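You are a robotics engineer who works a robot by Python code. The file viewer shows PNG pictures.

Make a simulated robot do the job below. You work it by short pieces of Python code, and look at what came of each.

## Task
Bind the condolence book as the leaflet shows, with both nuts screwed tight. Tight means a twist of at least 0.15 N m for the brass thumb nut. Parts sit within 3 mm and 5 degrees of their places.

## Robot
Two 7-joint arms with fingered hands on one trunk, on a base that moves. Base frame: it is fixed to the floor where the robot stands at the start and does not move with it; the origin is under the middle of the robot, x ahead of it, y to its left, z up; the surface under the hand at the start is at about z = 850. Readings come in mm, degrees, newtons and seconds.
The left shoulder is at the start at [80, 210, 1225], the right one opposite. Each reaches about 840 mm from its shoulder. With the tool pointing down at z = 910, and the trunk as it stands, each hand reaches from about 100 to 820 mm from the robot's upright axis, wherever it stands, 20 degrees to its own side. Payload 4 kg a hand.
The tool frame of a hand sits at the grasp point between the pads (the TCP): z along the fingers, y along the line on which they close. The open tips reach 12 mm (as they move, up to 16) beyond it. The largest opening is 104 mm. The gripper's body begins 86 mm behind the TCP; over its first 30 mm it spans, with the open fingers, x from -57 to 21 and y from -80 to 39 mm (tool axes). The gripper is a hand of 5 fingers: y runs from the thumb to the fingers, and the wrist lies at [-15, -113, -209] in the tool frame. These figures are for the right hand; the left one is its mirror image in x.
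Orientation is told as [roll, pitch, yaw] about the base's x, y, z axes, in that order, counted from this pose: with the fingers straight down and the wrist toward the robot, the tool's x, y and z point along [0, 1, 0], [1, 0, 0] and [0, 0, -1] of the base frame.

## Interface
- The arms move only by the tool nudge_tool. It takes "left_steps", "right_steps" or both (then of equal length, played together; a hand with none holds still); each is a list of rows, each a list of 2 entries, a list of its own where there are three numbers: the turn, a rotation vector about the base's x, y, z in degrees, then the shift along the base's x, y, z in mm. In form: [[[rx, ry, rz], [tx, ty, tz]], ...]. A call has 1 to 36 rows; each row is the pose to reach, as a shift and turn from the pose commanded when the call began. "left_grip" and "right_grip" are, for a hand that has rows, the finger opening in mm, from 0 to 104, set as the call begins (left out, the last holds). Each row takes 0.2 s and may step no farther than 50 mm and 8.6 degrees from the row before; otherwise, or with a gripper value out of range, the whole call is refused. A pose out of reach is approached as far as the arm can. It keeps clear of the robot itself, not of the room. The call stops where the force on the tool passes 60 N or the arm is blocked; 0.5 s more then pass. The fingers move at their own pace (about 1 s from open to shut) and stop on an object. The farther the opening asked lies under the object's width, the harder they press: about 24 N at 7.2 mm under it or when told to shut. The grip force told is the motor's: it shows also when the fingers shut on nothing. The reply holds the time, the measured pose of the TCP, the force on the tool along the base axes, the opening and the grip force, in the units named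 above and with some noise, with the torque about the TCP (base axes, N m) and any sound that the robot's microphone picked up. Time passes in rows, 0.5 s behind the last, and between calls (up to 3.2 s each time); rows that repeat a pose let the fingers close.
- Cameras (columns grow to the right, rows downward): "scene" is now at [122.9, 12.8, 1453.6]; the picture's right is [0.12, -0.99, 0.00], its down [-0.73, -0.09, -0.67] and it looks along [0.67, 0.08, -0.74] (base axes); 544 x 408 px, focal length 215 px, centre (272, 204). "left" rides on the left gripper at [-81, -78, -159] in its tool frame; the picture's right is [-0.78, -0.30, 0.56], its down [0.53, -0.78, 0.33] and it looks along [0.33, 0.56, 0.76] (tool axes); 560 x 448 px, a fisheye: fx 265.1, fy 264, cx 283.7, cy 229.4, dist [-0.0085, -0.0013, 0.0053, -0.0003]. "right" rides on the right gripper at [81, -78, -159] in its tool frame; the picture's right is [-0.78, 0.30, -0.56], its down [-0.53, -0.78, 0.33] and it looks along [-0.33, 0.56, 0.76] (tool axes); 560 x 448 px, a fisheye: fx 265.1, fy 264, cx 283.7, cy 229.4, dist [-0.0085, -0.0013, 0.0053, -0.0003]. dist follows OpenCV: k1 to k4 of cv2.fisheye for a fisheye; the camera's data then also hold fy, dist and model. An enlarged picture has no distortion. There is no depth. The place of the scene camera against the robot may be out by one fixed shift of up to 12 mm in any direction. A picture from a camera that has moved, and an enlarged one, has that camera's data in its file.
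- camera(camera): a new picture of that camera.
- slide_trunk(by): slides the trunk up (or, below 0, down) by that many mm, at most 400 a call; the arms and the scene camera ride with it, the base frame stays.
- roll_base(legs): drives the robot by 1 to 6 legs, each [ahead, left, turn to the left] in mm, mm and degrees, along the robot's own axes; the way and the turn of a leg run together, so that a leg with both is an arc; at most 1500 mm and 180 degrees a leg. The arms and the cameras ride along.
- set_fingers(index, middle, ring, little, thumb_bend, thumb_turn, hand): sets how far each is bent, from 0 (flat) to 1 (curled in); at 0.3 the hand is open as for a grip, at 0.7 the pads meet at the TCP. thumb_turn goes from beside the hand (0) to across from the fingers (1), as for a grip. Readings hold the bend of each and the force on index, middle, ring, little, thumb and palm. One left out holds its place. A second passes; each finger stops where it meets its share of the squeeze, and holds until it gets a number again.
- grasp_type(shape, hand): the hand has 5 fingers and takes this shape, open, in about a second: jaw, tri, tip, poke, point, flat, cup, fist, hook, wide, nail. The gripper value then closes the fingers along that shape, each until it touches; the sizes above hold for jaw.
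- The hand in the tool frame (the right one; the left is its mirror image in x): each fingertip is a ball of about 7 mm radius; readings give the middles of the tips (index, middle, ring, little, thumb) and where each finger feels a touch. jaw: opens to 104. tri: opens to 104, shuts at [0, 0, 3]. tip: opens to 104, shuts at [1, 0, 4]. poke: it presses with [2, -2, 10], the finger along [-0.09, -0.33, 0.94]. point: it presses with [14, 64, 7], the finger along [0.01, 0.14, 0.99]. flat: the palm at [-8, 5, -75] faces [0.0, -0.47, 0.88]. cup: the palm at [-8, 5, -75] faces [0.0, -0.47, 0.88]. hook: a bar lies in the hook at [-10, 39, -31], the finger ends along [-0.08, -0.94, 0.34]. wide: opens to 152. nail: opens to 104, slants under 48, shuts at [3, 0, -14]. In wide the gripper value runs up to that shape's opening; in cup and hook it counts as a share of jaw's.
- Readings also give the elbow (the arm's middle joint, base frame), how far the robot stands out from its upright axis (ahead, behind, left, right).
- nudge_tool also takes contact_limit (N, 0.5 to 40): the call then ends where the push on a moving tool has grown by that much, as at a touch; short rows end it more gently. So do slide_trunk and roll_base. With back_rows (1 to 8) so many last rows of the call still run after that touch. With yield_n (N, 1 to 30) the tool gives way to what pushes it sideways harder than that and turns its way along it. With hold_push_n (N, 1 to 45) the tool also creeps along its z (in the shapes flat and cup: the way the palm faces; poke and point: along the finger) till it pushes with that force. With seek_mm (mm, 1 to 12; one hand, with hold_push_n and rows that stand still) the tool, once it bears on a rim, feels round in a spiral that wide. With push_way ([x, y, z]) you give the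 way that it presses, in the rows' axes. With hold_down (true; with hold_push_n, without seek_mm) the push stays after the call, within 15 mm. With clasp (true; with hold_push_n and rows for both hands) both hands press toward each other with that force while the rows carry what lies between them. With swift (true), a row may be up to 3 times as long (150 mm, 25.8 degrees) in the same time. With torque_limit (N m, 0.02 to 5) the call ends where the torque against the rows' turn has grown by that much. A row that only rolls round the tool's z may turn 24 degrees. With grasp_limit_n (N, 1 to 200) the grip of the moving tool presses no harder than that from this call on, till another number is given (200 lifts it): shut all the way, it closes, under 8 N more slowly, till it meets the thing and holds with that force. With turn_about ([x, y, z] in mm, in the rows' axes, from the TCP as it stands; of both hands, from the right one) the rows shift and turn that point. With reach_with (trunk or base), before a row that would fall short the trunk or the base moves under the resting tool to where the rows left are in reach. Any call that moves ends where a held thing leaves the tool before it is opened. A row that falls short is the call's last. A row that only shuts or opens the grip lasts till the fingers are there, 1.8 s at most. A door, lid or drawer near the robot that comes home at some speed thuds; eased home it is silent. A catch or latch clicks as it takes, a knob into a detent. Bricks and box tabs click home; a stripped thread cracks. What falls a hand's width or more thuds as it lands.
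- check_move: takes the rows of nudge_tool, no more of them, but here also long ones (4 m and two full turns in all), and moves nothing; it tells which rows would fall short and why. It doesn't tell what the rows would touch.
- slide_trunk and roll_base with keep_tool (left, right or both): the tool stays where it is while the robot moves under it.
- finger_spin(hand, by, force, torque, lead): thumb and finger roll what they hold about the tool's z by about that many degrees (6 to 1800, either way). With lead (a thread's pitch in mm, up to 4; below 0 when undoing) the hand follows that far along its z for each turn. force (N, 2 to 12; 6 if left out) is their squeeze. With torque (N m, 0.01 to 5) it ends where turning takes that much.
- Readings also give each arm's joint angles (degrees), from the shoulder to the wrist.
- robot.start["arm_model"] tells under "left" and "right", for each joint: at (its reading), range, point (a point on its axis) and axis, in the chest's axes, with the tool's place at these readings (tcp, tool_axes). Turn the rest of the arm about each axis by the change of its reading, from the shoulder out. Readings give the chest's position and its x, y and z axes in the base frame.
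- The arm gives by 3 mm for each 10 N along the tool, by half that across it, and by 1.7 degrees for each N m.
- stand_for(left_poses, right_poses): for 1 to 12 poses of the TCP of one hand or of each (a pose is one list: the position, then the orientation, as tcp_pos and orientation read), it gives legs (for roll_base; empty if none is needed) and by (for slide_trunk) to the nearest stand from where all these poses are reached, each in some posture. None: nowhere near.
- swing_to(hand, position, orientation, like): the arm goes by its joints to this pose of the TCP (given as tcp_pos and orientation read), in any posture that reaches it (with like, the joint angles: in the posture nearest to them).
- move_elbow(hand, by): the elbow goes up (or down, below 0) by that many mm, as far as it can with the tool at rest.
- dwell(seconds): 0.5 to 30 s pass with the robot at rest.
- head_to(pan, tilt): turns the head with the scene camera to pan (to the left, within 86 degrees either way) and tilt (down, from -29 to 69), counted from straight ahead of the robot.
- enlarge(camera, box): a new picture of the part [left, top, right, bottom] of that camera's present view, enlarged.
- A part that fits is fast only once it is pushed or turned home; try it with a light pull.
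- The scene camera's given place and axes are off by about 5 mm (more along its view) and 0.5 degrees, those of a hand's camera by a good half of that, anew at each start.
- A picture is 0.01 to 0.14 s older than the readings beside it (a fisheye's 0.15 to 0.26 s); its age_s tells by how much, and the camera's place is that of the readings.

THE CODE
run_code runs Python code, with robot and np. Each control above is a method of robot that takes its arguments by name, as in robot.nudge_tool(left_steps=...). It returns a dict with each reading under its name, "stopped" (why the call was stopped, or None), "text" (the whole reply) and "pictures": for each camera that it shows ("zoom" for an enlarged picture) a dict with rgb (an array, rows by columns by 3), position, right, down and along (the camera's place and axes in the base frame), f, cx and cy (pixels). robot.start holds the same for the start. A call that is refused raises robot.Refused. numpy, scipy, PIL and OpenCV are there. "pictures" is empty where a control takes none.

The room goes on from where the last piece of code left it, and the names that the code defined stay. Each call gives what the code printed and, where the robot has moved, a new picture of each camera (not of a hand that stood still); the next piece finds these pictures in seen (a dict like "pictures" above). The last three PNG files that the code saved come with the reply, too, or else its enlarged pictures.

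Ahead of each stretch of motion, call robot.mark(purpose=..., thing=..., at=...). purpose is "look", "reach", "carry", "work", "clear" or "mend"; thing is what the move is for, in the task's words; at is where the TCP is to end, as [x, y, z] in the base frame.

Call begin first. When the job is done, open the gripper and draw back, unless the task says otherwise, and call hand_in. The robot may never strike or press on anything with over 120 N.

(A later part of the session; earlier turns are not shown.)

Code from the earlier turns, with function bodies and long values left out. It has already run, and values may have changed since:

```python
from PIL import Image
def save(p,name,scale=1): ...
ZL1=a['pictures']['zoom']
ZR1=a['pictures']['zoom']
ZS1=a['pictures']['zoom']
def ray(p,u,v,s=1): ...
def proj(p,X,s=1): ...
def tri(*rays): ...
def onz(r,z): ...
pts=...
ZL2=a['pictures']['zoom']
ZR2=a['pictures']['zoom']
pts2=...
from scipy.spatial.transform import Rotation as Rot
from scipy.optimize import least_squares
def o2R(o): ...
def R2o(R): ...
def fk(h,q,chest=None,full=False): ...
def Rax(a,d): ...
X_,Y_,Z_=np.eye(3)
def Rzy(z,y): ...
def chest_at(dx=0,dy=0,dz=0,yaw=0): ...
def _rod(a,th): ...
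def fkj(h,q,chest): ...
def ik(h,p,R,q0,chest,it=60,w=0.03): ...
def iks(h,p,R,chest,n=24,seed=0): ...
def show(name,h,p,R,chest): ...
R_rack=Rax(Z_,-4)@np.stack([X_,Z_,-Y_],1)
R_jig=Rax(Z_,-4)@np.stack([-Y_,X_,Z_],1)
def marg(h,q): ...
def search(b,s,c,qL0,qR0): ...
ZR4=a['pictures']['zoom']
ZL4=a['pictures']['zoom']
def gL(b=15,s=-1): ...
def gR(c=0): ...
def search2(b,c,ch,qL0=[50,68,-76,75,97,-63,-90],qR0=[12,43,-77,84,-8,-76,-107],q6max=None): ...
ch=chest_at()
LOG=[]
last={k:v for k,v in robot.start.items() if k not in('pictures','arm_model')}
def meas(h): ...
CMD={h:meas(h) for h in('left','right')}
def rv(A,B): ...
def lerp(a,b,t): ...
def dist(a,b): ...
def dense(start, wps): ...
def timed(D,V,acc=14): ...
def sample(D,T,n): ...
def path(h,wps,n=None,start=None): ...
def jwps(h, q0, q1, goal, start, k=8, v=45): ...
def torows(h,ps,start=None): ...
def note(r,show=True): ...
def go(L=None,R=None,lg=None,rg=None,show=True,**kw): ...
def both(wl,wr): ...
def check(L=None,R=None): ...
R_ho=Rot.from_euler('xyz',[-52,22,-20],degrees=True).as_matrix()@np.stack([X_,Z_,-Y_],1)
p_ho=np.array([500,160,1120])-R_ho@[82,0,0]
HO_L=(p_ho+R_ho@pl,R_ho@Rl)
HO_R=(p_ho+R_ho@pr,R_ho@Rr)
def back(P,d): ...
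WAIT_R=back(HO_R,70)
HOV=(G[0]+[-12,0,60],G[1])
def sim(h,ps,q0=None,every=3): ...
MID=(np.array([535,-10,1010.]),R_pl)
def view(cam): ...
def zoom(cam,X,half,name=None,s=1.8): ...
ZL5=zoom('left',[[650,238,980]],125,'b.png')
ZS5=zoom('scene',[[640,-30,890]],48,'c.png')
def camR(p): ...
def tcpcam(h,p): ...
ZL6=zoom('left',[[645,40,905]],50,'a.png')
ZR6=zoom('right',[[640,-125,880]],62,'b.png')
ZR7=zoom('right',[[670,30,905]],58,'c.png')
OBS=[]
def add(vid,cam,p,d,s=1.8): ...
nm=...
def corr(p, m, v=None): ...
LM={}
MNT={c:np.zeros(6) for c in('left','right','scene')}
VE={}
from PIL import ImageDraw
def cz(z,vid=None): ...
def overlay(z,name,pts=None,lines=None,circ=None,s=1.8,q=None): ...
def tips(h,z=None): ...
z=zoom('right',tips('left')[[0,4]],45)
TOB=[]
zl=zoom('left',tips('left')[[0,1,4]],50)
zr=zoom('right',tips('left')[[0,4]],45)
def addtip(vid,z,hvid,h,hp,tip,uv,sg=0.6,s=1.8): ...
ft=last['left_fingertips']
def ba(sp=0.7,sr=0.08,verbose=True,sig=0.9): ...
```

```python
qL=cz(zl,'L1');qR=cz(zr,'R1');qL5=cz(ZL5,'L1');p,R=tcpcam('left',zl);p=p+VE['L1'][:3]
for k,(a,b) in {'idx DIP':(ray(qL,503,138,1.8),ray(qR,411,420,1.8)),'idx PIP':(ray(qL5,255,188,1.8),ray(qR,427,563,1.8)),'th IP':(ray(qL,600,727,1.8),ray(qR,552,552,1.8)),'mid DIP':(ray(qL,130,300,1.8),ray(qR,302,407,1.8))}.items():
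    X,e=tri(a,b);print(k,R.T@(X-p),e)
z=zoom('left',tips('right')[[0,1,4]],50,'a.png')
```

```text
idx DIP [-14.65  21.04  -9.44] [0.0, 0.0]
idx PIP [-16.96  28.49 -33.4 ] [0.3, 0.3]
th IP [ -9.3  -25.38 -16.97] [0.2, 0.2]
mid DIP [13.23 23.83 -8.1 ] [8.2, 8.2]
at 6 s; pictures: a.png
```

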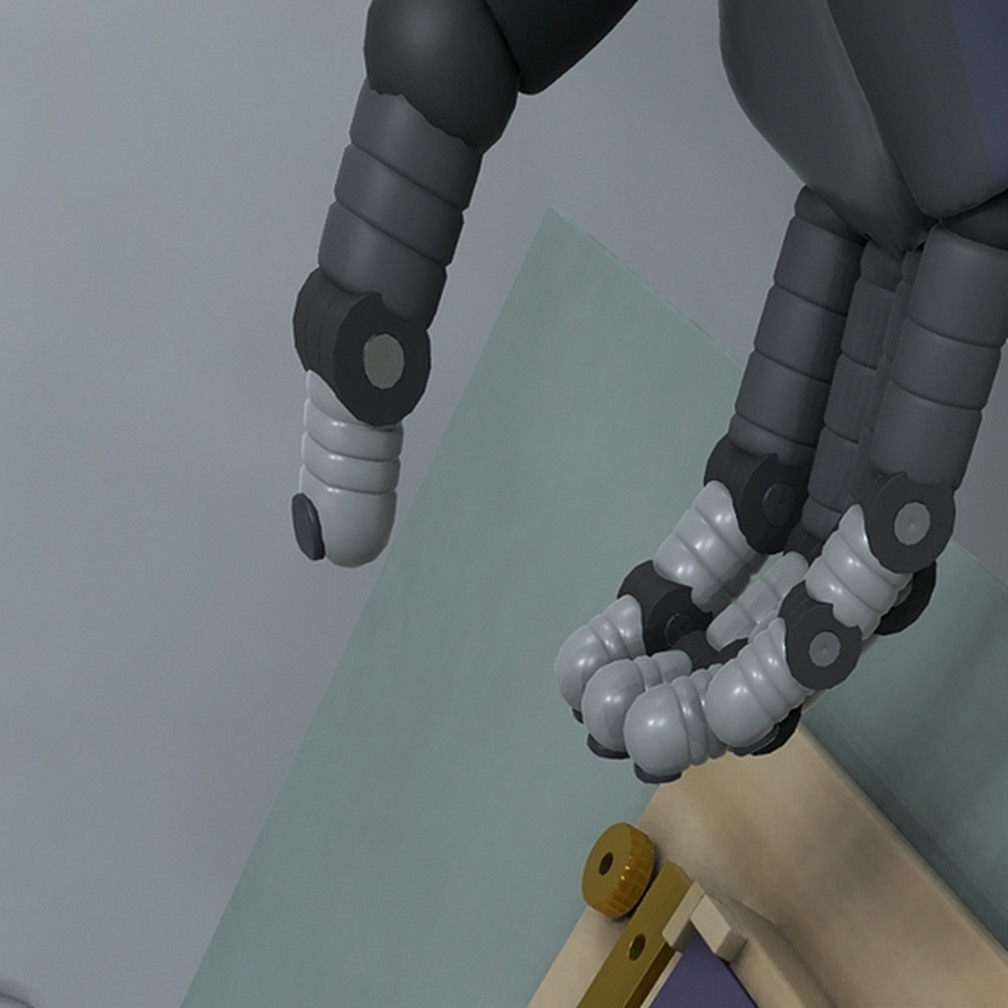

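```python
def gR(c):
    z=[-np.sin(np.radians(c)),np.cos(np.radians(c)),0]
    return (np.array([128,-50,0.]) if c<40 else np.array([152,-15,0.])),Rzy(z,[0,0,-1])
def gL2(b,s=-1): return (np.array([76,48,0.]) if b<25 else np.array([40,48,0.]) if b<50 else np.array([9,10,0.])),Rzy([np.sin(np.radians(b)),-np.cos(np.radians(b)),0],[0,0,-s])
def search3(b,c,ch,qL0,qR0,s=-1):
    pl,Rl=gL2(b,s);pr,Rr=gR(c);Rj=R_jig@Rax(Y_,-8)
    W=np.array([1,1,.7,1,.6,.7,.5])
    def res(x):
        qa,qb,qc,qd=x[:7],x[7:14],x[14:21],x[21:28]
        pa,Ra,Pa,_=fkj('left',qa,ch);pb,Rb,Pb,_=fkj('left',qb,ch);pc,Rc,Pc,_=fkj('right',qc,ch);pd,Rd,Pd,_=fkj('right',qd,ch)
        Rs=Rb@Rl.T;ps=pb-Rs@pl
        r=[(pa-(np.array([575,250,921])+R_rack@pl))*2,Rot.from_matrix(Ra@(R_rack@Rl).T).as_rotvec(degrees=True)*8,
           (pd-(np.array([648,79,915])+Rj@pr))*2,Rot.from_matrix(Rd@(Rj@Rr).T).as_rotvec(degrees=True)*8,
           (pc-(ps+Rs@pr))*2,Rot.from_matrix(Rc@(Rs@Rr).T).as_rotvec(degrees=True)*8,
           (qa-qb)*W,(qc-qd)*W]
        for h,q in(('left',qa),('left',qb),('right',qc),('right',qd)): r.append(np.maximum(0,28-marg(h,q))*2)
        cen=ps+Rs@[82,0,0]
        r.append([max(0,1085-cen[2])*2,max(0,cen[2]-1150)*.5,max(0,cen[0]-640),max(0,450-cen[0]),max(0,1000-Pb[6][2]),max(0,1000-Pc[6][2]),max(0,Pa[3][2]-1130)*.3,max(0,Pd[3][2]-1120)*.3,max(0,ch[0][1]+230-Pa[3][1])*.3,max(0,Pd[3][1]+200-ch[0][1]),max(0,Pc[3][1]+200-ch[0][1])])
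        return np.concatenate(r)
    o=least_squares(res,np.r_[qL0,qL0,qR0,qR0],max_nfev=60)
    x=o.x;pb,Rb,_,_=fkj('left',x[7:14],ch);Rs=Rb@Rl.T
    e=Rot.from_matrix(Rs@np.stack([X_,Z_,-Y_],1).T).as_euler('xyz',degrees=True)
    print(f'b{b} c{c} cost',round(np.sqrt(2*o.cost)),'cen',np.round(pb-Rs@pl+Rs@[82,0,0]),'rpy',np.round(e),'L',Rs[:,0],'T',Rs[:,1],'N',Rs[:,2]);print(np.round(x.reshape(4,7)))
for b in(20,40):
  for c in(60,75,90):
    for qR0 in([31,71,-65,63,-73,75,-62],[28,67,-57,63,100,-80,119]):
        search3(b,c,ch,[40,73,-67,46,102,-75,-105],qR0)
```

```text
b20 c60 cost 63 cen [ 449.    6. 1099.] rpy [-40.  -8. -44.] L [ 0.71 -0.69  0.15] T [0.37 0.54 0.75] N [-0.6  -0.48  0.64]
[[  36.   75.  -68.   43.  102.  -77. -101.]
 [  30.   69.  -59.   64.  140.  -96.  -98.]
 [  29.   39.  -29.   77.  -82.   91. -116.]
 [  24.   35.  -35.   77. -129.   71.  -48.]]
b20 c60 cost 63 cen [ 449.    6. 1099.] rpy [-40.  -8. -44.] L [ 0.71 -0.69  0.15] T [0.37 0.54 0.75] N [-0.6  -0.48  0.64]
[[  36.   75.  -68.   43.  102.  -77. -101.]
 [  30.   69.  -59.   64.  140.  -96.  -98.]
 [  29.   39.  -29.   77.   98.  -91.   64.]
 [  24.   35.  -35.   77.   51.  -71.  132.]]
b20 c75 cost 58 cen [ 466.   -8. 1085.] rpy [-34. -15. -47.] L [ 0.66 -0.7   0.26] T [0.25 0.54 0.8 ] N [-0.71 -0.46  0.53]
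[[  36.   76.  -70.   43.  104.  -77. -101.]
 [  29.   71.  -62.   63.  139.  -94. -108.]
 [  34.   54.  -45.   69.  -76.   89. -134.]
 [  31.   50.  -53.   63. -104.   71.  -62.]]
b20 c75 cost 58 cen [ 466.   -8. 1085.] rpy [-34. -15. -47.] L [ 0.66 -0.7   0.26] T [0.25 0.54 0.8 ] N [-0.71 -0.46  0.53]
[[  36.   76.  -70.   43.  104.  -77. -101.]
 [  29.   71.  -62.   63.  139.  -94. -108.]
 [  34.   54.  -45.   69.  104.  -89.   46.]
 [  31.   50.  -53.   63.   76.  -71.  118.]]
b20 c90 cost 53 cen [ 470.   -4. 1085.] rpy [-37. -10. -43.] L [ 0.72 -0.67  0.18] T [0.31 0.54 0.78] N [-0.62 -0.51  0.59]
[[  36.   76.  -69.   43.  103.  -77. -101.]
 [  29.   71.  -61.   62.  139.  -94. -102.]
 [  32.   73.  -68.   55.  -57.   89. -146.]
 [  29.   68.  -79.   45.  -68.   71.  -82.]]
b20 c90 cost 52 cen [ 484.  -10. 1085.] rpy [-33. -13. -44.] L [ 0.71 -0.67  0.22] T [0.24 0.52 0.82] N [-0.67 -0.52  0.53]
[[  36.   76.  -70.   43.  104.  -77. -101.]
 [  28.   73.  -62.   61.  138.  -92. -106.]
 [  31.   75.  -69.   51.  125.  -88.   28.]
 [  29.   69.  -82.   44.  115.  -70.   97.]]
b40 c60 cost 55 cen [ 447.   48. 1102.] rpy [-58.  10. -44.] L [ 0.71 -0.68 -0.17] T [0.65 0.55 0.52] N [-0.26 -0.48  0.84]
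[[  52.   57.  -61.   73.   88.  -68. -105.]
 [  47.   53.  -53.   77.  138.  -90.  -83.]
 [  25.   37.  -32.   76.  -82.   90.  -93.]
 [  24.   35.  -36.   77. -129.   71.  -48.]]
b40 c60 cost 55 cen [ 447.   48. 1102.] rpy [-58.  10. -44.] L [ 0.71 -0.68 -0.17] T [0.65 0.55 0.52] N [-0.26 -0.48  0.84]
[[  52.   57.  -61.   73.   88.  -68. -105.]
 [  47.   53.  -53.   77.  138.  -90.  -83.]
 [  25.   37.  -32.   76.   98.  -90.   87.]
 [  24.   35.  -35.   77.   51.  -71.  132.]]
b40 c75 cost 52 cen [ 448.   31. 1085.] rpy [-47.  -1. -44.] L [ 0.71 -0.7   0.01] T [0.51 0.53 0.68] N [-0.48 -0.48  0.73]
[[  53.   58.  -63.   73.   90.  -66. -105.]
 [  47.   54.  -58.   79.  138.  -89.  -98.]
 [  31.   51.  -49.   68.  -72.   89. -119.]
 [  31.   50.  -55.   63. -103.   70.  -61.]]
b40 c75 cost 52 cen [ 448.   31. 1085.] rpy [-47.  -1. -44.] L [ 0.71 -0.7   0.01] T [0.51 0.53 0.68] N [-0.48 -0.48  0.73]
[[  53.   58.  -63.   73.   90.  -66. -105.]
 [  47.   54.  -58.   79.  138.  -89.  -98.]
 [  31.   51.  -49.   68.  108.  -89.   61.]
 [  31.   50.  -55.   63.   77.  -70.  119.]]
b40 c90 cost 48 cen [ 451.   36. 1085.] rpy [-46.   1. -43.] L [ 0.74 -0.68 -0.03] T [0.5  0.52 0.69] N [-0.45 -0.52  0.73]
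[[  54.   59.  -64.   73.   91.  -66. -105.]
 [  49.   55.  -58.   81.  137.  -88.  -96.]
 [  28.   71.  -74.   54.  -49.   88. -137.]
 [  29.   70.  -84.   45.  -63.   69.  -83.]]
b40 c90 cost 48 cen [ 451.   36. 1085.] rpy [-47.   2. -43.] L [ 0.74 -0.68 -0.03] T [0.5  0.52 0.69] N [-0.45 -0.52  0.73]
[[  54.   59.  -64.   73.   91.  -66. -105.]
 [  49.   55.  -58.   81.  137.  -88.  -96.]
 [  28.   71.  -74.   54.  131.  -88.   43.]
 [  29.   70.  -84.   45.  117.  -69.   97.]]
at 6 s; pictures: none, as the robot has not moved
```

```python
YAW=-4.3
R_rack=Rax(Z_,YAW)@np.stack([X_,Z_,-Y_],1); R_jig=Rax(Z_,YAW)@np.stack([-Y_,X_,Z_],1)
Rl=gL2(20)[1]
def pickpose(name,d=9,Lg=76): return (LM[name+' top near']+R_rack@[Lg,-d,0],R_rack@Rl)
OFF={'left':np.array([-2,-.4,1.3]),'right':np.array([-2.7,1.4,.3])}   # true minus commanded
G=pickpose('p3');Gc=(G[0]-OFF['left'],G[1]);print(Gc[0])
robot.mark(purpose='reach',thing='first page block',at=[float(x) for x in G[0]])
L=path('left',[(Gc[0]+[-3,0,28],Gc[1],20,10),(*Gc,6)]);print(len(L))
r=go(L,contact_limit=8)
if not r['stopped']:
    r=go([CMD['left']]*2,lg=0);print(r['left_fingertips'])
z=zoom('left',[G[0]],70,'a.png')
```

```text
[652.43 229.29 968.21]
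7
STOPPED stopped in row 7 (left hand): the force on the tool changed by as much as was asked; the commanded pose now lies on the row's line, as far along as the tool got
left [650.8 227.6 977.2] err [-1.63 -1.69  8.99] [-0.41 -0.07 -0.3 ] F [0.3, -0.2, 2.9] M [-0.07, -0.01, 0.02] w 12.7 0.0 ff [0.0, 1.7, 0.1, 0.1, 0.1, 0.1] q [ 30.  68. -44.  45.  80. -86. -98.]
right [ 534.6   -9.4 1012.3] err [-0.4  0.6  2.3] [-0.02  0.2  -0.3 ] F [-1.0, 0.1, 0.3] M [0.01, -0.02, -0.01] w 40.7 0.1 ff [0.0, 0.0, 0.0, 0.0, 0.1, 0.1] q [ -29.   24.  -18.  102.  -32.  -87. -138.]
t 9.5 [2.0, 1.6, 1225.6] {'left_touch': [None, [9.1, 31.1, 1.2], None, None, None], "left joints allow a turn about the tool's z of": [50.0, -260.0], 'stopped in row 7 (left hand)': "the force on the tool changed by as much as was asked; the commanded pose now lies on the row's line, as far along as the tool got"}
at 10 s; pictures: scene, left, a.png
```

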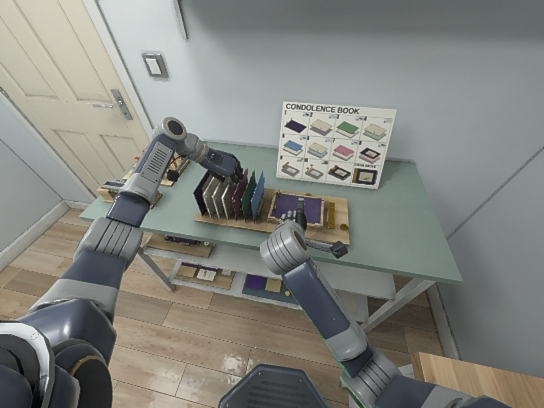

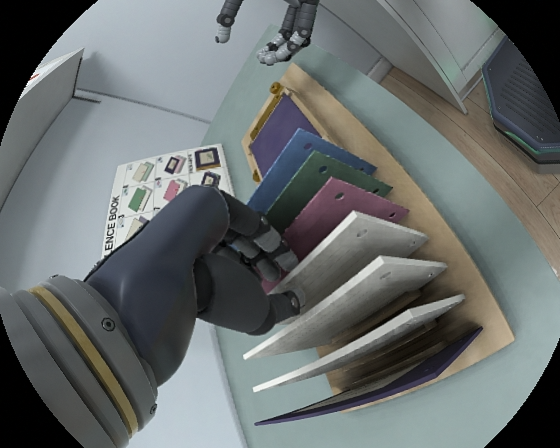

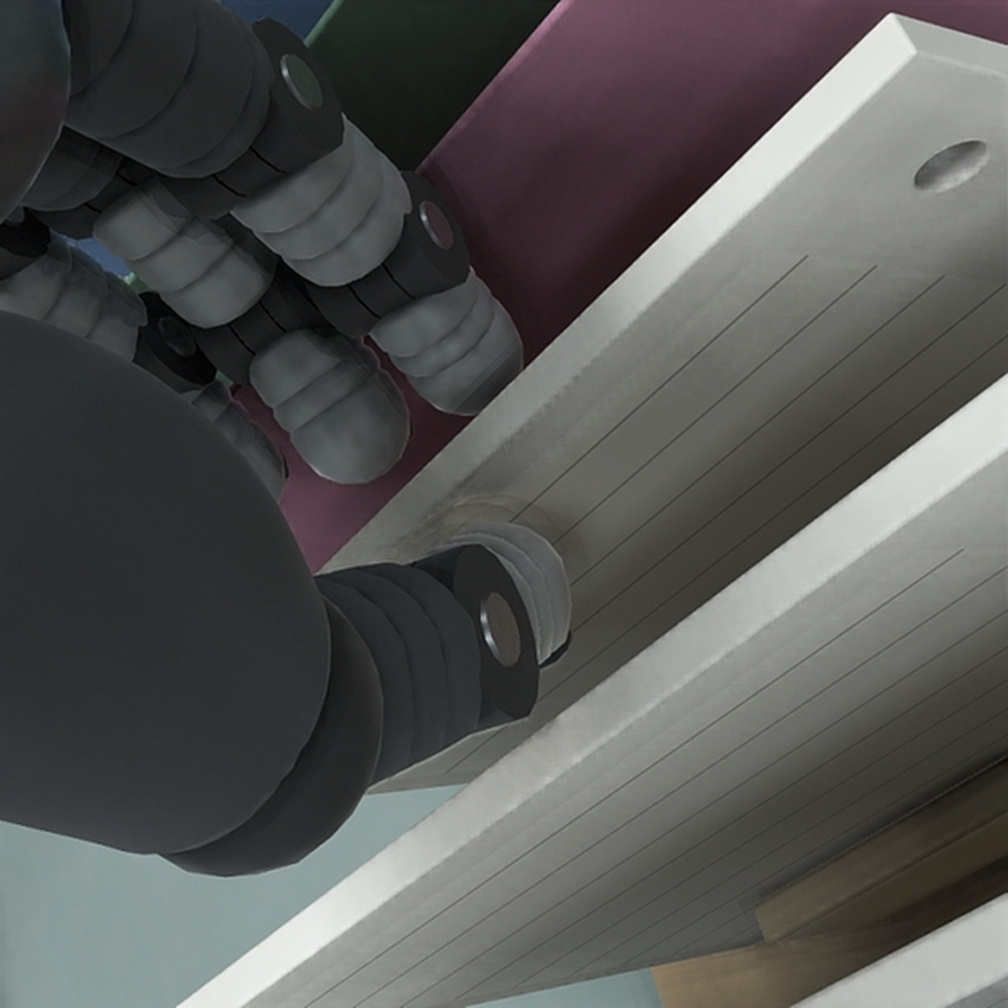

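```python
print(robot.camera(camera='left')['pictures']['left']['position'], tcpcam('left',view('left'))[0],meas('left')[0])
pc=tcpcam('left',view('left'))
CMD['left']=(np.array([Gc[0][0]-1,Gc[0][1],pc[0][2]-2.5]),Gc[1])
Rl=gL2(25)[1]
robot.mark(purpose='mend',thing='first page block',at=[649,229,1003])
r=go(path('left',[(Gc[0]+[-3,0,34],R_rack@Rl,20)]))
r=note(robot.grasp_type(shape='tip',hand='left'));print(r['left_fingertips'],r['left_bend'])
print(tcpcam('left',view('left'))[0]-CMD['left'][0])
```

```text
[ 526.2  317.3 1096.6] [650.2  227.79 976.03] [650.8 227.6 977.2]
left [ 647.9  228.6 1004.1] err [-1.53 -0.69  1.89] [ 0.31  0.08 -0.2 ] F [0.3, 0.0, -0.3] M [0.01, -0.01, 0.02] w 12.6 0.0 ff [0.1, 0.0, 0.1, 0.0, 0.0, 0.0] q [ 33.  67. -43.  53.  79. -86. -96.]
right [ 534.7   -9.3 1012.1] err [-0.3  0.7  2.1] [-0.03  0.3  -0.1 ] F [-0.3, 0.0, -0.5] M [-0.02, -0.01, -0.02] w 40.7 0.1 ff [0.0, 0.0, 0.0, 0.0, 0.0, 0.1] q [ -29.   24.  -18.  102.  -32.  -87. -138.]
t 10.5 [2.3, 1.6, 1225.6] {"left joints allow a turn about the tool's z of": [80.0, -270.0]}
left [ 648.2  228.6 1004.1] err [-1.23 -0.69  1.89] [ 0.21  0.08 -0.3 ] F [-0.7, 0.3, -0.4] M [-0.01, -0.02, 0.02] w 90.0 0.1 ff [0.0, 0.1, 0.0, 0.0, 0.0, 0.0] q [ 33.  67. -43.  53.  79. -86. -96.]
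right [ 534.6   -9.2 1012.2] err [-0.4  0.8  2.2] [-0.03  0.3  -0.2 ] F [0.4, -0.1, 0.6] M [0.02, -0.01, 0.01] w 40.7 0.2 ff [0.0, 0.0, 0.0, 0.1, 0.0, 0.0] q [ -29.   24.  -18.  102.  -32.  -87. -138.]
t 11.4 [2.3, 1.7, 1225.6] {}
[[-0.5, 57.8, 2.1], [8.3, -3.2, -46.0], [24.9, -8.1, -52.1], [36.5, -9.2, -59.1], [0.6, -58.6, 2.6]] [0.32, 0.92, 0.93, 0.94, 0.35, 0.98]
[-1.81 -1.56  4.06]
at 12 s; pictures: scene, left
```

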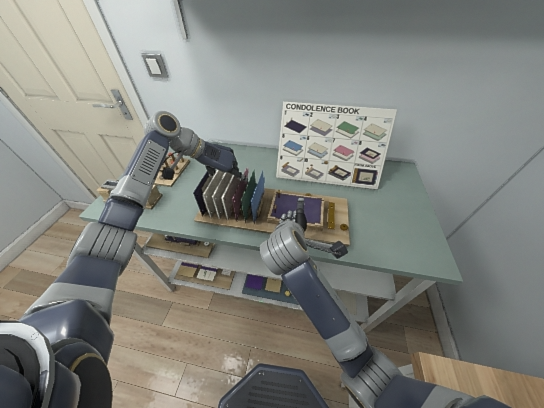

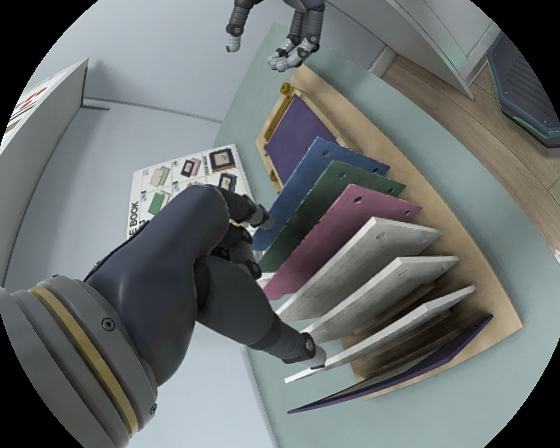

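```python
print(ZR7['position'],ZR7['along']*100);p=view('right');print(p['position'],p['along']*100)
for r in LOG:
    for h in('left','right'):
        if h in r.get('pictures',{}):
            a=tcpcam(h,r['pictures'][h]);print(r['time'],h,a[0]-r[h+'_tcp_pos'],rv(a[1],o2R(r[h+'_orientation'])))
for h in('left','right'):
    a=tcpcam(h,view(h));print(h,a[0]-meas(h)[0],rv(a[1],meas(h)[1]))
a=tcpcam('left',seen['left']);print('seen',a[0]-meas('left')[0])
```

```text
[ 367.8  -78.1 1089.2] [ 78.08  27.72 -55.99]
[ 367.7  -78.  1089.1] [ 78.06  27.7  -56.02]
left [-0.6  -0.86  2.14] [-0.02  0.   -0.09]
right [-2.98  0.37 -2.3 ] [-0.08  0.07  0.07]
seen [-0.6  -0.86  2.14]
at 14 s; pictures: none, as the robot has not moved
```

```python
zc=z
ZL8=zoom('left',[LM['p3 top near'],LM['green top near']],52)
ks=[k for k in LM]
overlay(ZL8,'a.png',pts=[LM[k] for k in ks]);overlay(zc,'b.png',pts=[LM[k] for k in ks])
for k in('p3 top near','p2 top near','pink top near','green top near','blue top near','pink bot near','green bot near','blue bot near','PN'):print(k,proj(cz(ZL8),LM[k],1.8)[0])
print(proj(cz(zc),LM['p3 top near'],1.8)[0])
```

```text
p3 top near [626.94 803.28]
p2 top near [ 879.24 1171.15]
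pink top near [426.77 533.27]
green top near [263.55 289.98]
blue top near [123.94  91.28]
pink bot near [1110.89  694.37]
green bot near [939.55 501.82]
blue bot near [787.95 335.74]
PN [ 23.78 206.92]
[904.66  12.19]
at 17 s; pictures: a.png, b.png
```

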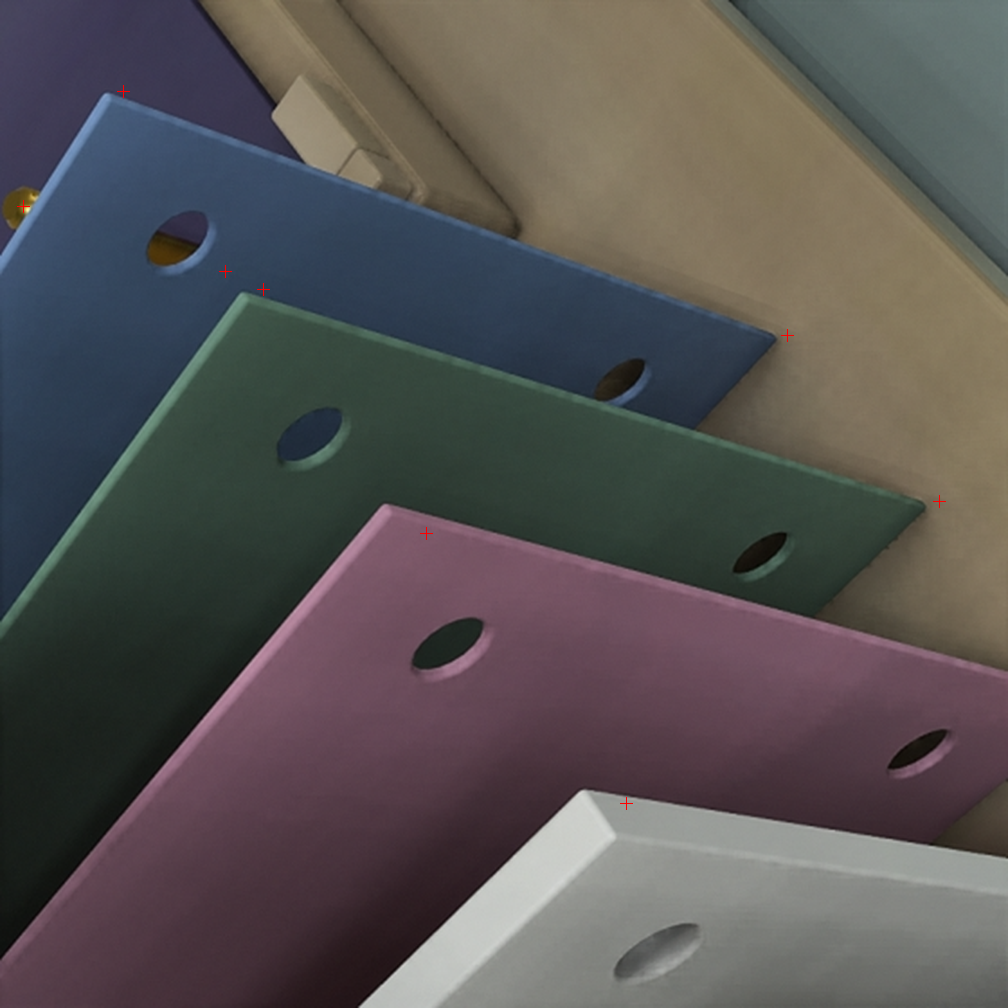

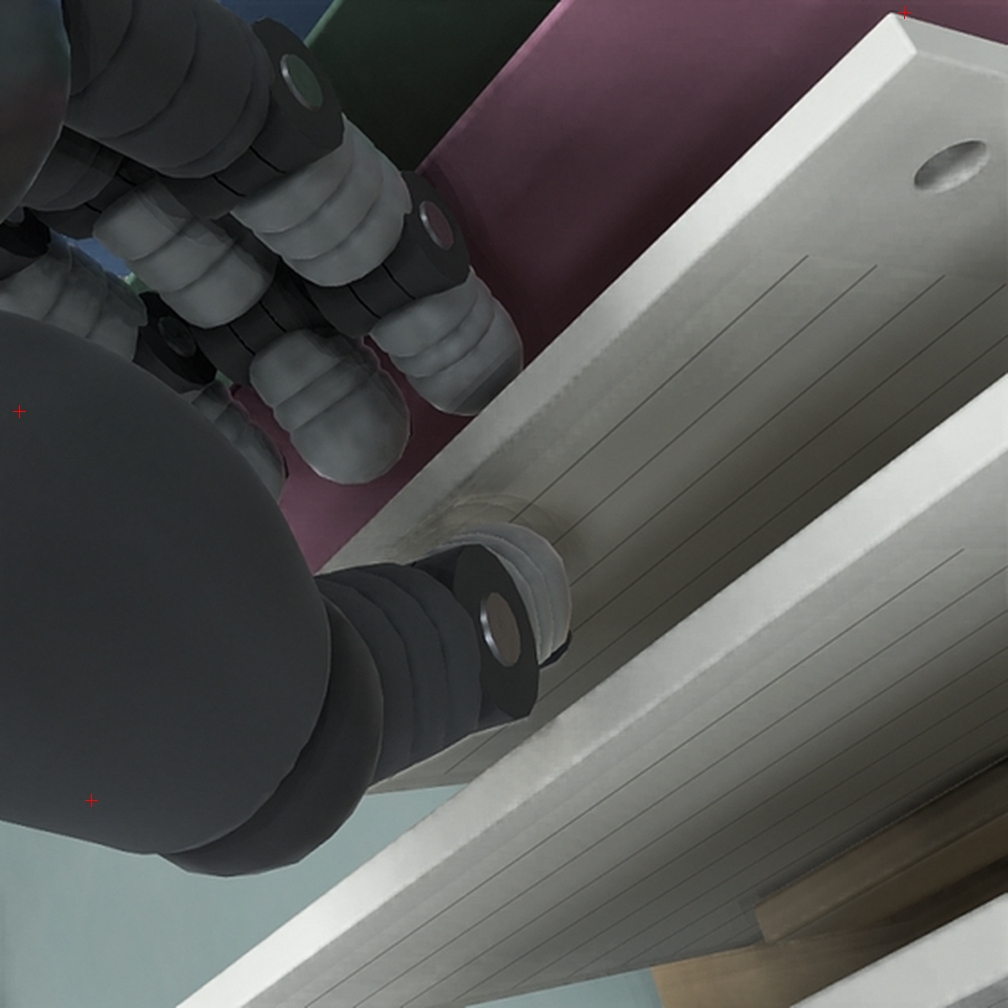

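```python
add('L2','left',ZL8,{'blue top near':(108,96),'green top near':(245,295),'p3 top near':(600,812),'blue bot near':(776,339),'green bot near':(924,507),'PN':(13,207)})
ba(sp=1.3,sr=0.1)
cm={'L0':np.array(robot.start['left_tcp_pos']),'L1':HOV[0],'L2':CMD['left'][0],'R0':np.array(robot.start['right_tcp_pos']),'R1':MID[0]}
rd={'L0':robot.start['left_tcp_pos'],'L1':LOG[0]['left_tcp_pos'],'L2':last['left_tcp_pos'],'R0':robot.start['right_tcp_pos'],'R1':last['right_tcp_pos']}
for v,h,z in(('L0','left',ZL1),('L1','left',ZL5),('L2','left',ZL8),('R0','right',ZR1),('R1','right',ZR6)):
    t=tcpcam(h,z)[0]+VE[v][:3];print(v,'true-cmd',t-cm[v],'true-read',t-rd[v])
for k in('p3 top near','p3 top far','PN','PF'):print(k,LM[k])
```

```text
rms px 0.5602464818792519 cost 61.36588475470151 [('L0', 'CFR', array([-4.1, -0.2]))]
tips [-0.43  0.59  1.07 -0.59 -0.65 -0.6   0.43  0.77  1.3  -0.52 -1.79  0.34 -0.89  0.35  0.51  0.36]
left [0.39 0.28 0.83 0.49 0.25 0.3 ]
right [ 0.86 -0.81  2.15 -0.32  0.1  -0.23]
scene [-3.87 -9.02 -4.46  0.23 -0.47  0.26]
L0 [ 0.51  0.65  0.4  -0.02 -0.08 -0.02]
L1 [-0.44 -0.88 -1.09  0.04  0.01 -0.1 ]
L2 [-1.04  0.06 -0.89  0.    0.01  0.07]
R0 [-0.19 -0.56  0.8  -0.06  0.05  0.03]
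R1 [ 1.12  0.63  0.52  0.06 -0.01 -0.01]
S0 [-0.42  0.03  0.45 -0.02 -0.   -0.  ]
S1 [ 0.49  0.05 -0.27  0.04 -0.01  0.01]
L0 true-cmd [0.25 0.35 0.28] true-read [0.25 0.35 0.28]
L1 true-cmd [-1.72 -0.76  1.41] true-read [-0.01  1.04  2.51]
L2 true-cmd [-2.87 -1.5   3.14] true-read [-1.64 -0.81  1.25]
R0 true-cmd [-1.18  0.61 -0.27] true-read [-1.18  0.61 -0.27]
R1 true-cmd [-2.14  1.72  0.59] true-read [-1.74  0.92 -1.61]
p3 top near [574.73 234.59 979.14]
p3 top far [735.62 222.24 978.82]
PN [609.29  70.03 928.11]
PF [683.89  64.74 928.81]
at 17 s; pictures: none, as the robot has not moved
```

```python
OFF={'left':np.array([-2.2,-1.0,2.2]),'right':np.array([-2.1,1.5,.6])}
G=pickpose('p3',d=8.4,Lg=79);Gc=(G[0]-OFF['left'],G[1]);print(Gc[0],CMD['left'][0])
robot.mark(purpose='reach',thing='first page block',at=[float(x) for x in G[0]])
L=[CMD['left']]+path('left',[(Gc[0]+[-1,0,22],Gc[1],10,5),(*Gc,6)])
r=go(L,lg=12,contact_limit=6)
if not r['stopped']:
    r=go([CMD['left']]*2,lg=0);print(r['left_fingertips'])
z=zoom('left',[G[0]],70,'a.png')
```

```text
[655.7  229.67 968.54] [ 649.43  229.29 1002.21]
left [656.2 229.3 970.9] err [ 0.5  -0.37  2.36] [ 0.31  0.18 -0.3 ] F [-0.5, 0.3, 0.6] M [-0.01, 0.01, 0.0] w 11.3 0.0 ff [0.0, 0.1, 0.1, 0.0, 0.0, 0.0] q [  32.   65.  -43.   49.   78.  -83. -100.]
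right [ 534.6   -9.2 1012.2] err [-0.4  0.8  2.2] [-0.02  0.2  -0.2 ] F [0.0, -1.0, 0.2] M [0.01, -0.03, 0.04] w 40.7 0.1 ff [0.1, 0.1, 0.0, 0.0, 0.0, 0.0] q [ -29.   24.  -18.  102.  -32.  -87. -138.]
t 20.6 [2.3, 1.7, 1225.6] {"left joints allow a turn about the tool's z of": [80.0, -270.0]}
left [656.2 228.9 970.8] err [ 0.5  -0.77  2.26] [ 0.21  0.18 -0.3 ] F [-0.3, 0.0, -0.4] M [-0.02, 0.01, -0.01] w 1.9 23.7 ff [22.2, 0.0, 0.1, 0.1, 21.8, 0.0] q [  32.   65.  -43.   50.   78.  -83. -100.]
right [ 534.7   -9.3 1012.2] err [-0.3  0.7  2.2] [-0.03  0.3  -0.2 ] F [-0.5, 0.1, -0.3] M [0.0, -0.03, 0.03] w 40.7 0.0 ff [0.0, 0.1, 0.1, 0.0, 0.1, 0.0] q [ -29.   24.  -18.  102.  -32.  -87. -138.]
t 22.1 [2.4, 1.6, 1225.6] {'left_mean force': [-0.13, -0.37, -0.04], 'left_touch': [[-2.4, 3.3, 3.5], None, None, None, [-0.1, -2.0, 2.1]], 'right_mean force': [-0.08, -0.01, -0.19], "left joints allow a turn about the tool's z of": [80.0, -270.0]}
[[-2.4, 6.0, 3.8], [9.3, -2.4, -54.2], [25.3, -6.6, -62.8], [36.3, -6.9, -68.4], [0.7, -6.9, 1.9]]
at 22 s; pictures: scene, left, a.png
```

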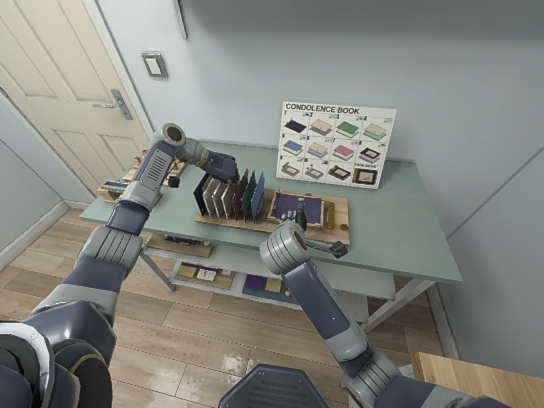

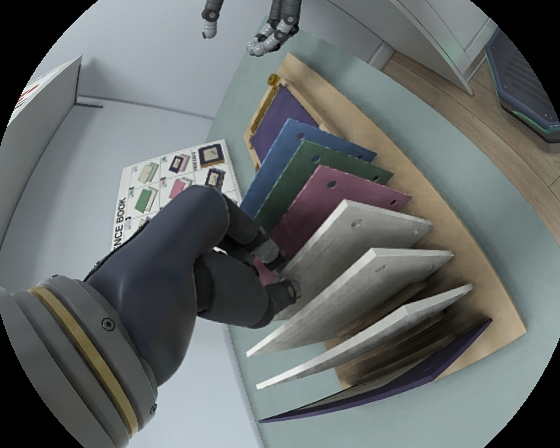

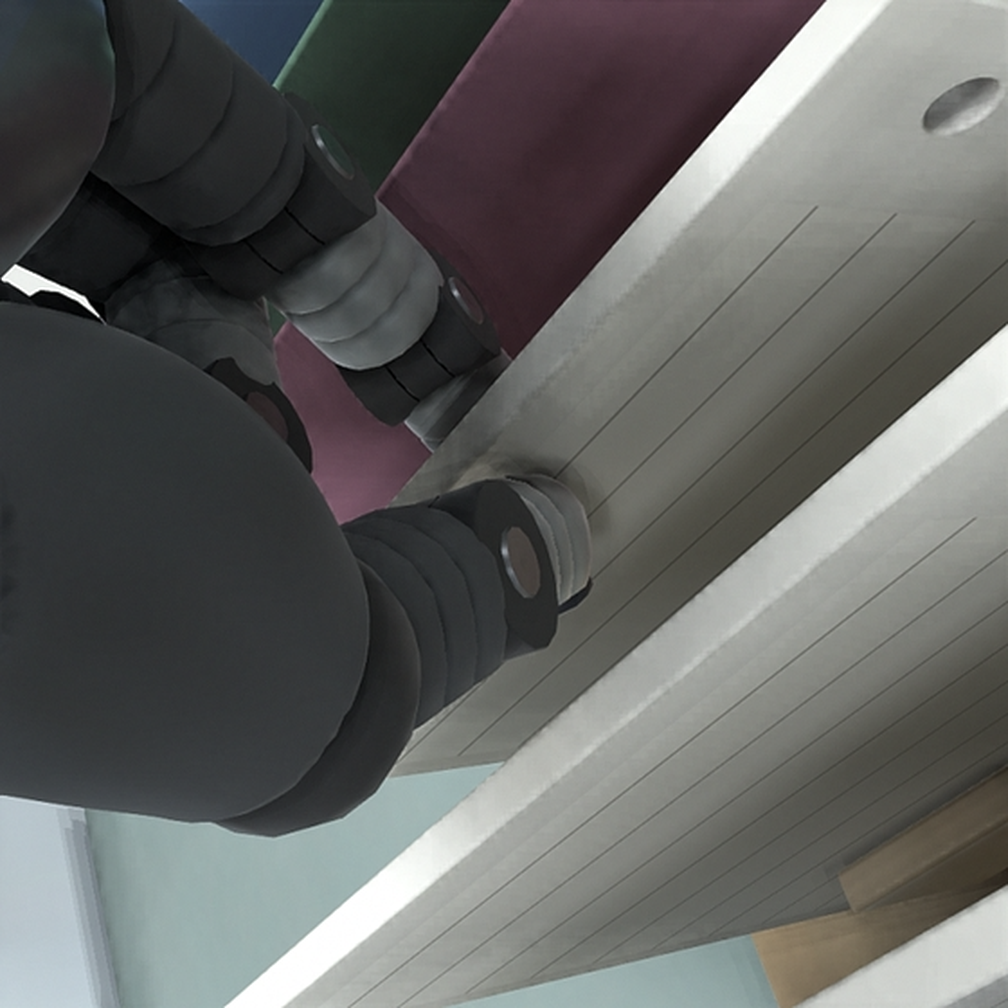

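```python
RB=np.stack([X_,Z_,-Y_],1)
pl=np.array([79,57-8.4,0]);pr=np.array([154,6,0.]);Rr=gR(90)[1]
def setho(cen,rpy):
    global R_ho,p_ho,HO_L,HO_R,WAIT_R
    R_ho=Rot.from_euler('xyz',rpy,degrees=True).as_matrix()@RB;p_ho=np.array(cen)-R_ho@[80,0,0]
    HO_L=(p_ho+R_ho@pl,R_ho@Rl);HO_R=(p_ho+R_ho@pr,R_ho@Rr);WAIT_R=back(HO_R,50)
for cen,rpy in(([480,10,1090],[-38,-3,-42]),([470,30,1090],[-40,0,-42]),([490,30,1080],[-35,0,-40]),([470,0,1080],[-40,0,-45]),([500,30,1080],[-30,0,-40])):
    setho(cen,rpy)
    qa,ea,Pa=ik('left',*HO_L,[30,65,-50,64,125,-96,-98],ch);qb,eb,Pb=ik('right',*HO_R,[31,65,-55,51,110,-88,28],ch);qc,ec,Pc=ik('right',*WAIT_R,qb,ch)
    print(cen,rpy,np.round(qa),round(ea),np.round(qb),round(eb),np.round(qc),round(ec),np.round(Pa[5]),np.round(Pb[5]))
```

```text
[480, 10, 1090] [-38, -3, -42] [  23.   65.  -41.   59.  123. -100.  -93.] 0 [ 19.  70. -50.  40. 113. -99.  35.] 0 [  12.   79.  -40.   15.  104. -107.   23.] 0 [ 580.  243. 1209.] [ 624. -248. 1168.]
[470, 30, 1090] [-40, 0, -42] [  26.   64.  -43.   59.  125. -102.  -90.] 0 [ 18.  68. -49.  43. 113. -97.  39.] 0 [  12.   75.  -42.   21.  107. -106.   28.] 0 [ 577.  262. 1204.] [ 618. -228. 1156.]
[490, 30, 1080] [-35, 0, -40] [  25.   67.  -45.   58.  122. -100.  -92.] 0 [  11.   70.  -43.   28.  109. -101.   27.] 0 [   0.   90.  -28.    2.   90. -109.    2.] 139 [ 582.  257. 1215.] [ 644. -227. 1138.]
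[470, 0, 1080] [-40, 0, -45] [  20.   65.  -42.   56.  123. -102.  -92.] 0 [ 25.  66. -52.  47. 114. -97.  39.] 0 [  19.   72.  -46.   27.  111. -104.   30.] 0 [ 589.  226. 1194.] [ 605. -266. 1146.]
[500, 30, 1080] [-30, 0, -40] [ 25.  70. -47.  58. 120. -99. -93.] 0 [   9.   71.  -37.   23.  107. -102.   21.] 0 [  -1.   94.  -26.    2.   89. -108.   -8.] 212 [ 584.  248. 1235.] [ 651. -231. 1129.]
at 22 s; pictures: none, as the robot has not moved
```

```python
for cen,rpy in(([440,10,1090],[-40,0,-45]),([440,10,1090],[-45,0,-48]),([430,20,1090],[-45,0,-50]),([450,0,1090],[-45,0,-45]),([440,0,1100],[-50,0,-45]),([440,0,1080],[-40,0,-50])):
    setho(cen,rpy);WAIT_R=back(HO_R,40)
    qa,ea,Pa=ik('left',*HO_L,[30,65,-50,64,125,-96,-98],ch);qb,eb,Pb=ik('right',*HO_R,[31,65,-55,51,110,-88,28],ch);qc,ec,Pc=ik('right',*WAIT_R,qb,ch)
    print(cen,rpy,np.round(qa),round(ea),np.round(qb),round(eb),np.round(qc),round(ec),np.round(Pa[5]),np.round(Pb[5]))
setho([440,10,1090],[-43,0,-46]);WAIT_R=back(HO_R,40)
qW,e,_=ik('right',*WAIT_R,[28,66,-52,47,114,-97,39],ch)
w=jwps('right',last['right_joint angles'],qW,WAIT_R,CMD['right'],k=8)
for x in w:print(x[0],x[1][:,2],x[1][:,1])
```

```text
[440, 10, 1090] [-40, 0, -45] [  25.   62.  -44.   66.  126. -100.  -87.] 0 [ 29.  63. -55.  59. 115. -93.  46.] 0 [ 27.  67. -53.  47. 116. -98.  40.] 0 [ 559.  236. 1204.] [ 575. -256. 1156.]
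[440, 10, 1090] [-45, 0, -48] [  22.   61.  -42.   60.  128. -104.  -89.] 0 [ 32.  64. -57.  62. 115. -92.  52.] 0 [ 30.  67. -55.  52. 116. -97.  46.] 0 [ 577.  236. 1183.] [ 565. -258. 1164.]
[430, 20, 1090] [-45, 0, -50] [  24.   62.  -43.   60.  130. -106.  -89.] 0 [ 34.  61. -58.  69. 113. -89.  56.] 0 [ 33.  65. -56.  59. 115. -93.  51.] 0 [ 575.  241. 1183.] [ 546. -253. 1164.]
[450, 0, 1090] [-45, 0, -45] [  21.   61.  -40.   60.  125. -101.  -88.] 0 [ 28.  67. -56.  54. 116. -96.  47.] 0 [  25.   71.  -54.   41.  116. -102.   41.] 0 [ 575.  233. 1183.] [ 589. -262. 1164.]
[440, 0, 1100] [-50, 0, -45] [  21.   58.  -37.   61.  126. -102.  -85.] 0 [ 29.  69. -59.  57. 118. -97.  54.] 0 [  27.   72.  -57.   44.  118. -102.   47.] 0 [ 570.  238. 1170.] [ 584. -257. 1181.]
[440, 0, 1080] [-40, 0, -50] [  21.   64.  -45.   60.  127. -103.  -92.] 0 [ 35.  60. -56.  65. 114. -90.  48.] 0 [ 33.  63. -54.  55. 115. -95.  43.] 0 [ 578.  215. 1194.] [ 551. -277. 1146.]
[542.04   7.63 963.88] [ 0.95 -0.2  -0.26] [-0.17  0.39 -0.91]
[536.01  18.14 926.59] [ 0.78 -0.28 -0.56] [-0.24  0.69 -0.68]
[519.55  21.73 904.58] [ 0.48 -0.3  -0.83] [-0.16  0.89 -0.42]
[498.81  19.42 903.23] [ 0.08 -0.23 -0.97] [ 0.05  0.97 -0.23]
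[482.37  11.92 924.86] [-0.34 -0.06 -0.94] [ 0.32  0.93 -0.18]
[478.66  -2.11 967.72] [-0.66  0.19 -0.73] [ 0.54  0.79 -0.28]
[ 492.48  -27.01 1026.52] [-0.79  0.48 -0.39] [ 0.62  0.63 -0.48]
[ 522.13  -69.16 1094.39] [-0.69  0.72  0.  ] [ 0.53  0.51 -0.68]
at 22 s; pictures: none, as the robot has not moved
```

```python
def handpts(h,P):
    m=1 if h=='right' else -1
    S=[(0,0,0,14),(-15,25,-10,22),(-35,25,-25,18),(-15,25,-50,28),(0,-25,-20,14),(0,-30,-55,20),(-15,-5,-100,45),(-15,-55,-135,48),(-15,-113,-209,50),(-15,-155,-265,50),(81,-78,-165,32),(40,-90,-180,22)]
    return [(P[0]+P[1]@[m*x,y,z],r) for x,y,z,r in S]
def sheetpts(ps,Rs): return [(ps+Rs@[l,t,0],3) for l in(0,40,80,120,171) for t in(-57,0,57)]
def mind(A,B): return min(np.linalg.norm(a-b)-ra-rb for a,ra in A for b,rb in B)
def sheet_from(P,pg,Rg): Rs=P[1]@Rg.T;return P[0]-Rs@pg,Rs
def report(L,R):
    for i in list(range(0,len(L),3))+[len(L)-1]:
        sp=sheetpts(*sheet_from(L[i],pl,Rl));hl=handpts('left',L[i]);hr=handpts('right',R[i])
        low=[p[2] for p,_ in sp if p[0]>560 and p[1]>130]
        print(i,np.round(L[i][0]),np.round(R[i][0]),'hands',round(mind(hl,hr)),'sheet-right',round(mind(sp,hr)),'sheet low over rack',round(min(low)) if low else None,'right low',round(min(p[2]-r for p,r in hr)))
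Gc=CMD['left']
wl=[(Gc[0]+[0,0,28],Gc[1],12,5),(Gc[0]+[-45,3,150],Gc[1],40,45),(*HO_L,45)]
s=CMD['right'][0];n=len(w)
wr=[(s+(WAIT_R[0]-s)*(i+1)/n+np.array([0,-70,0])*np.sin(np.pi*(i+1)/n),x[1],45,60) for i,x in enumerate(w)]
L,R=both(wl,wr);print(len(L));report(L,R);sim('right',R,every=4);sim('left',L,every=6);check(L,R)
```

```text
32
0 [656. 230. 972.] [ 535.  -12. 1011.] hands 181 sheet-right 199 sheet low over rack 866 right low 959
3 [656. 230. 988.] [ 534.  -37. 1018.] hands 193 sheet-right 215 sheet low over rack 882 right low 979
6 [ 650.  230. 1011.] [ 532.  -65. 1028.] hands 207 sheet-right 237 sheet low over rack 905 right low 998
9 [ 634.  231. 1056.] [ 531.  -87. 1037.] hands 222 sheet-right 254 sheet low over rack 950 right low 1015
12 [ 612.  227. 1105.] [ 530. -102. 1046.] hands 220 sheet-right 263 sheet low over rack 999 right low 1029
15 [ 581.  192. 1120.] [ 528. -110. 1054.] hands 200 sheet-right 234 sheet low over rack 1012 right low 1037
18 [ 553.  155. 1121.] [ 527. -111. 1063.] hands 177 sheet-right 182 sheet low over rack 1127 right low 1041
21 [ 525.  118. 1123.] [ 526. -105. 1071.] hands 160 sheet-right 116 sheet low over rack None right low 1042
24 [ 498.   80. 1124.] [ 524.  -95. 1079.] hands 140 sheet-right 57 sheet low over rack None right low 1039
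27 [ 475.   50. 1125.] [ 523.  -82. 1087.] hands 107 sheet-right 30 sheet low over rack None right low 1034
30 [ 464.   35. 1125.] [ 522.  -70. 1094.] hands 89 sheet-right 7 sheet low over rack None right low 1034
31 [ 463.   34. 1126.] [ 522.  -69. 1094.] hands 87 sheet-right 7 sheet low over rack None right low 1034
0 [ 535.  -12. 1011.] [ -28.   24.  -18.  101.  -30.  -87. -137.] 0.0 elb [ 176. -165.  944.] wr [ 384.   13. 1085.]
4 [ 533.  -47. 1021.] [ -24.   31.   -9.  105.  -12.  -99. -127.] 0.0 elb [ 208. -155.  960.] wr [ 407.  -30. 1134.]
8 [ 531.  -80. 1034.] [ -21.   43.    3.   99.    2. -114. -110.] 0.0 elb [ 258. -140.  994.] wr [ 449.  -79. 1182.]
12 [ 530. -102. 1046.] [  -7.   55.   -3.   85.   23. -115.  -80.] 50.6 elb [ 311. -180. 1036.] wr [ 507. -119. 1217.]
16 [ 528. -111. 1057.] [  13.   66.  -29.   68.   60. -114.  -43.] 0.0 elb [ 338. -280. 1089.] wr [ 550. -157. 1219.]
20 [ 526. -108. 1068.] [  18.   73.  -40.   53.   81. -109.  -19.] 0.0 elb [ 344. -311. 1126.] wr [ 586. -186. 1206.]
24 [ 524.  -95. 1079.] [  21.   75.  -48.   43.   98. -106.    4.] 0.0 elb [ 341. -326. 1135.] wr [ 602. -209. 1179.]
28 [ 523.  -77. 1090.] [  25.   70.  -50.   45.  110. -102.   32.] 0.0 elb [ 325. -339. 1111.] wr [ 594. -221. 1145.]
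31 [ 522.  -69. 1094.] [ 27.  67. -51.  48. 114. -99.  43.] 0.0 elb [ 313. -347. 1096.] wr [ 584. -223. 1132.]
0 [656. 230. 972.] [  31.   65.  -44.   48.   79.  -82. -101.] 0.0 elb [ 300.  362. 1089.] wr [ 610.  305. 1117.]
6 [ 650.  230. 1011.] [ 34.  69. -47.  51.  83. -84. -97.] 0.0 elb [ 301.  376. 1109.] wr [ 605.  305. 1156.]
12 [ 612.  227. 1105.] [ 39.  78. -49.  61.  93. -90. -85.] 0.0 elb [ 294.  406. 1150.] wr [ 569.  306. 1250.]
18 [ 553.  155. 1121.] [ 38.  75. -49.  63. 111. -95. -86.] 0.0 elb [ 295.  399. 1137.] wr [ 551.  273. 1243.]
24 [ 498.   80. 1124.] [ 32.  68. -48.  64. 123. -98. -87.] 0.0 elb [ 303.  367. 1101.] wr [ 542.  220. 1209.]
30 [ 464.   35. 1125.] [  25.   62.  -45.   63.  128. -101.  -89.] 0.0 elb [ 307.  333. 1074.] wr [ 537.  177. 1184.]
31 [ 463.   34. 1126.] [  25.   62.  -44.   63.  128. -101.  -88.] 0.0 elb [ 307.  331. 1072.] wr [ 536.  176. 1183.]
every row is in reach
left fingertips at the last pose, as now bent (base frame): [[457.0, 28.0, 1128.0], [480.0, 70.0, 1164.0], [497.0, 71.0, 1172.0], [507.0, 70.0, 1179.0], [466.0, 35.0, 1121.0]]
right fingertips at the last pose, as now bent (base frame): [[535.0, -50.0, 1081.0], [527.0, -59.0, 1069.0], [522.0, -68.0, 1057.0], [524.0, -83.0, 1044.0], [503.0, -81.0, 1115.0]]
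at 22 s; pictures: scene
```

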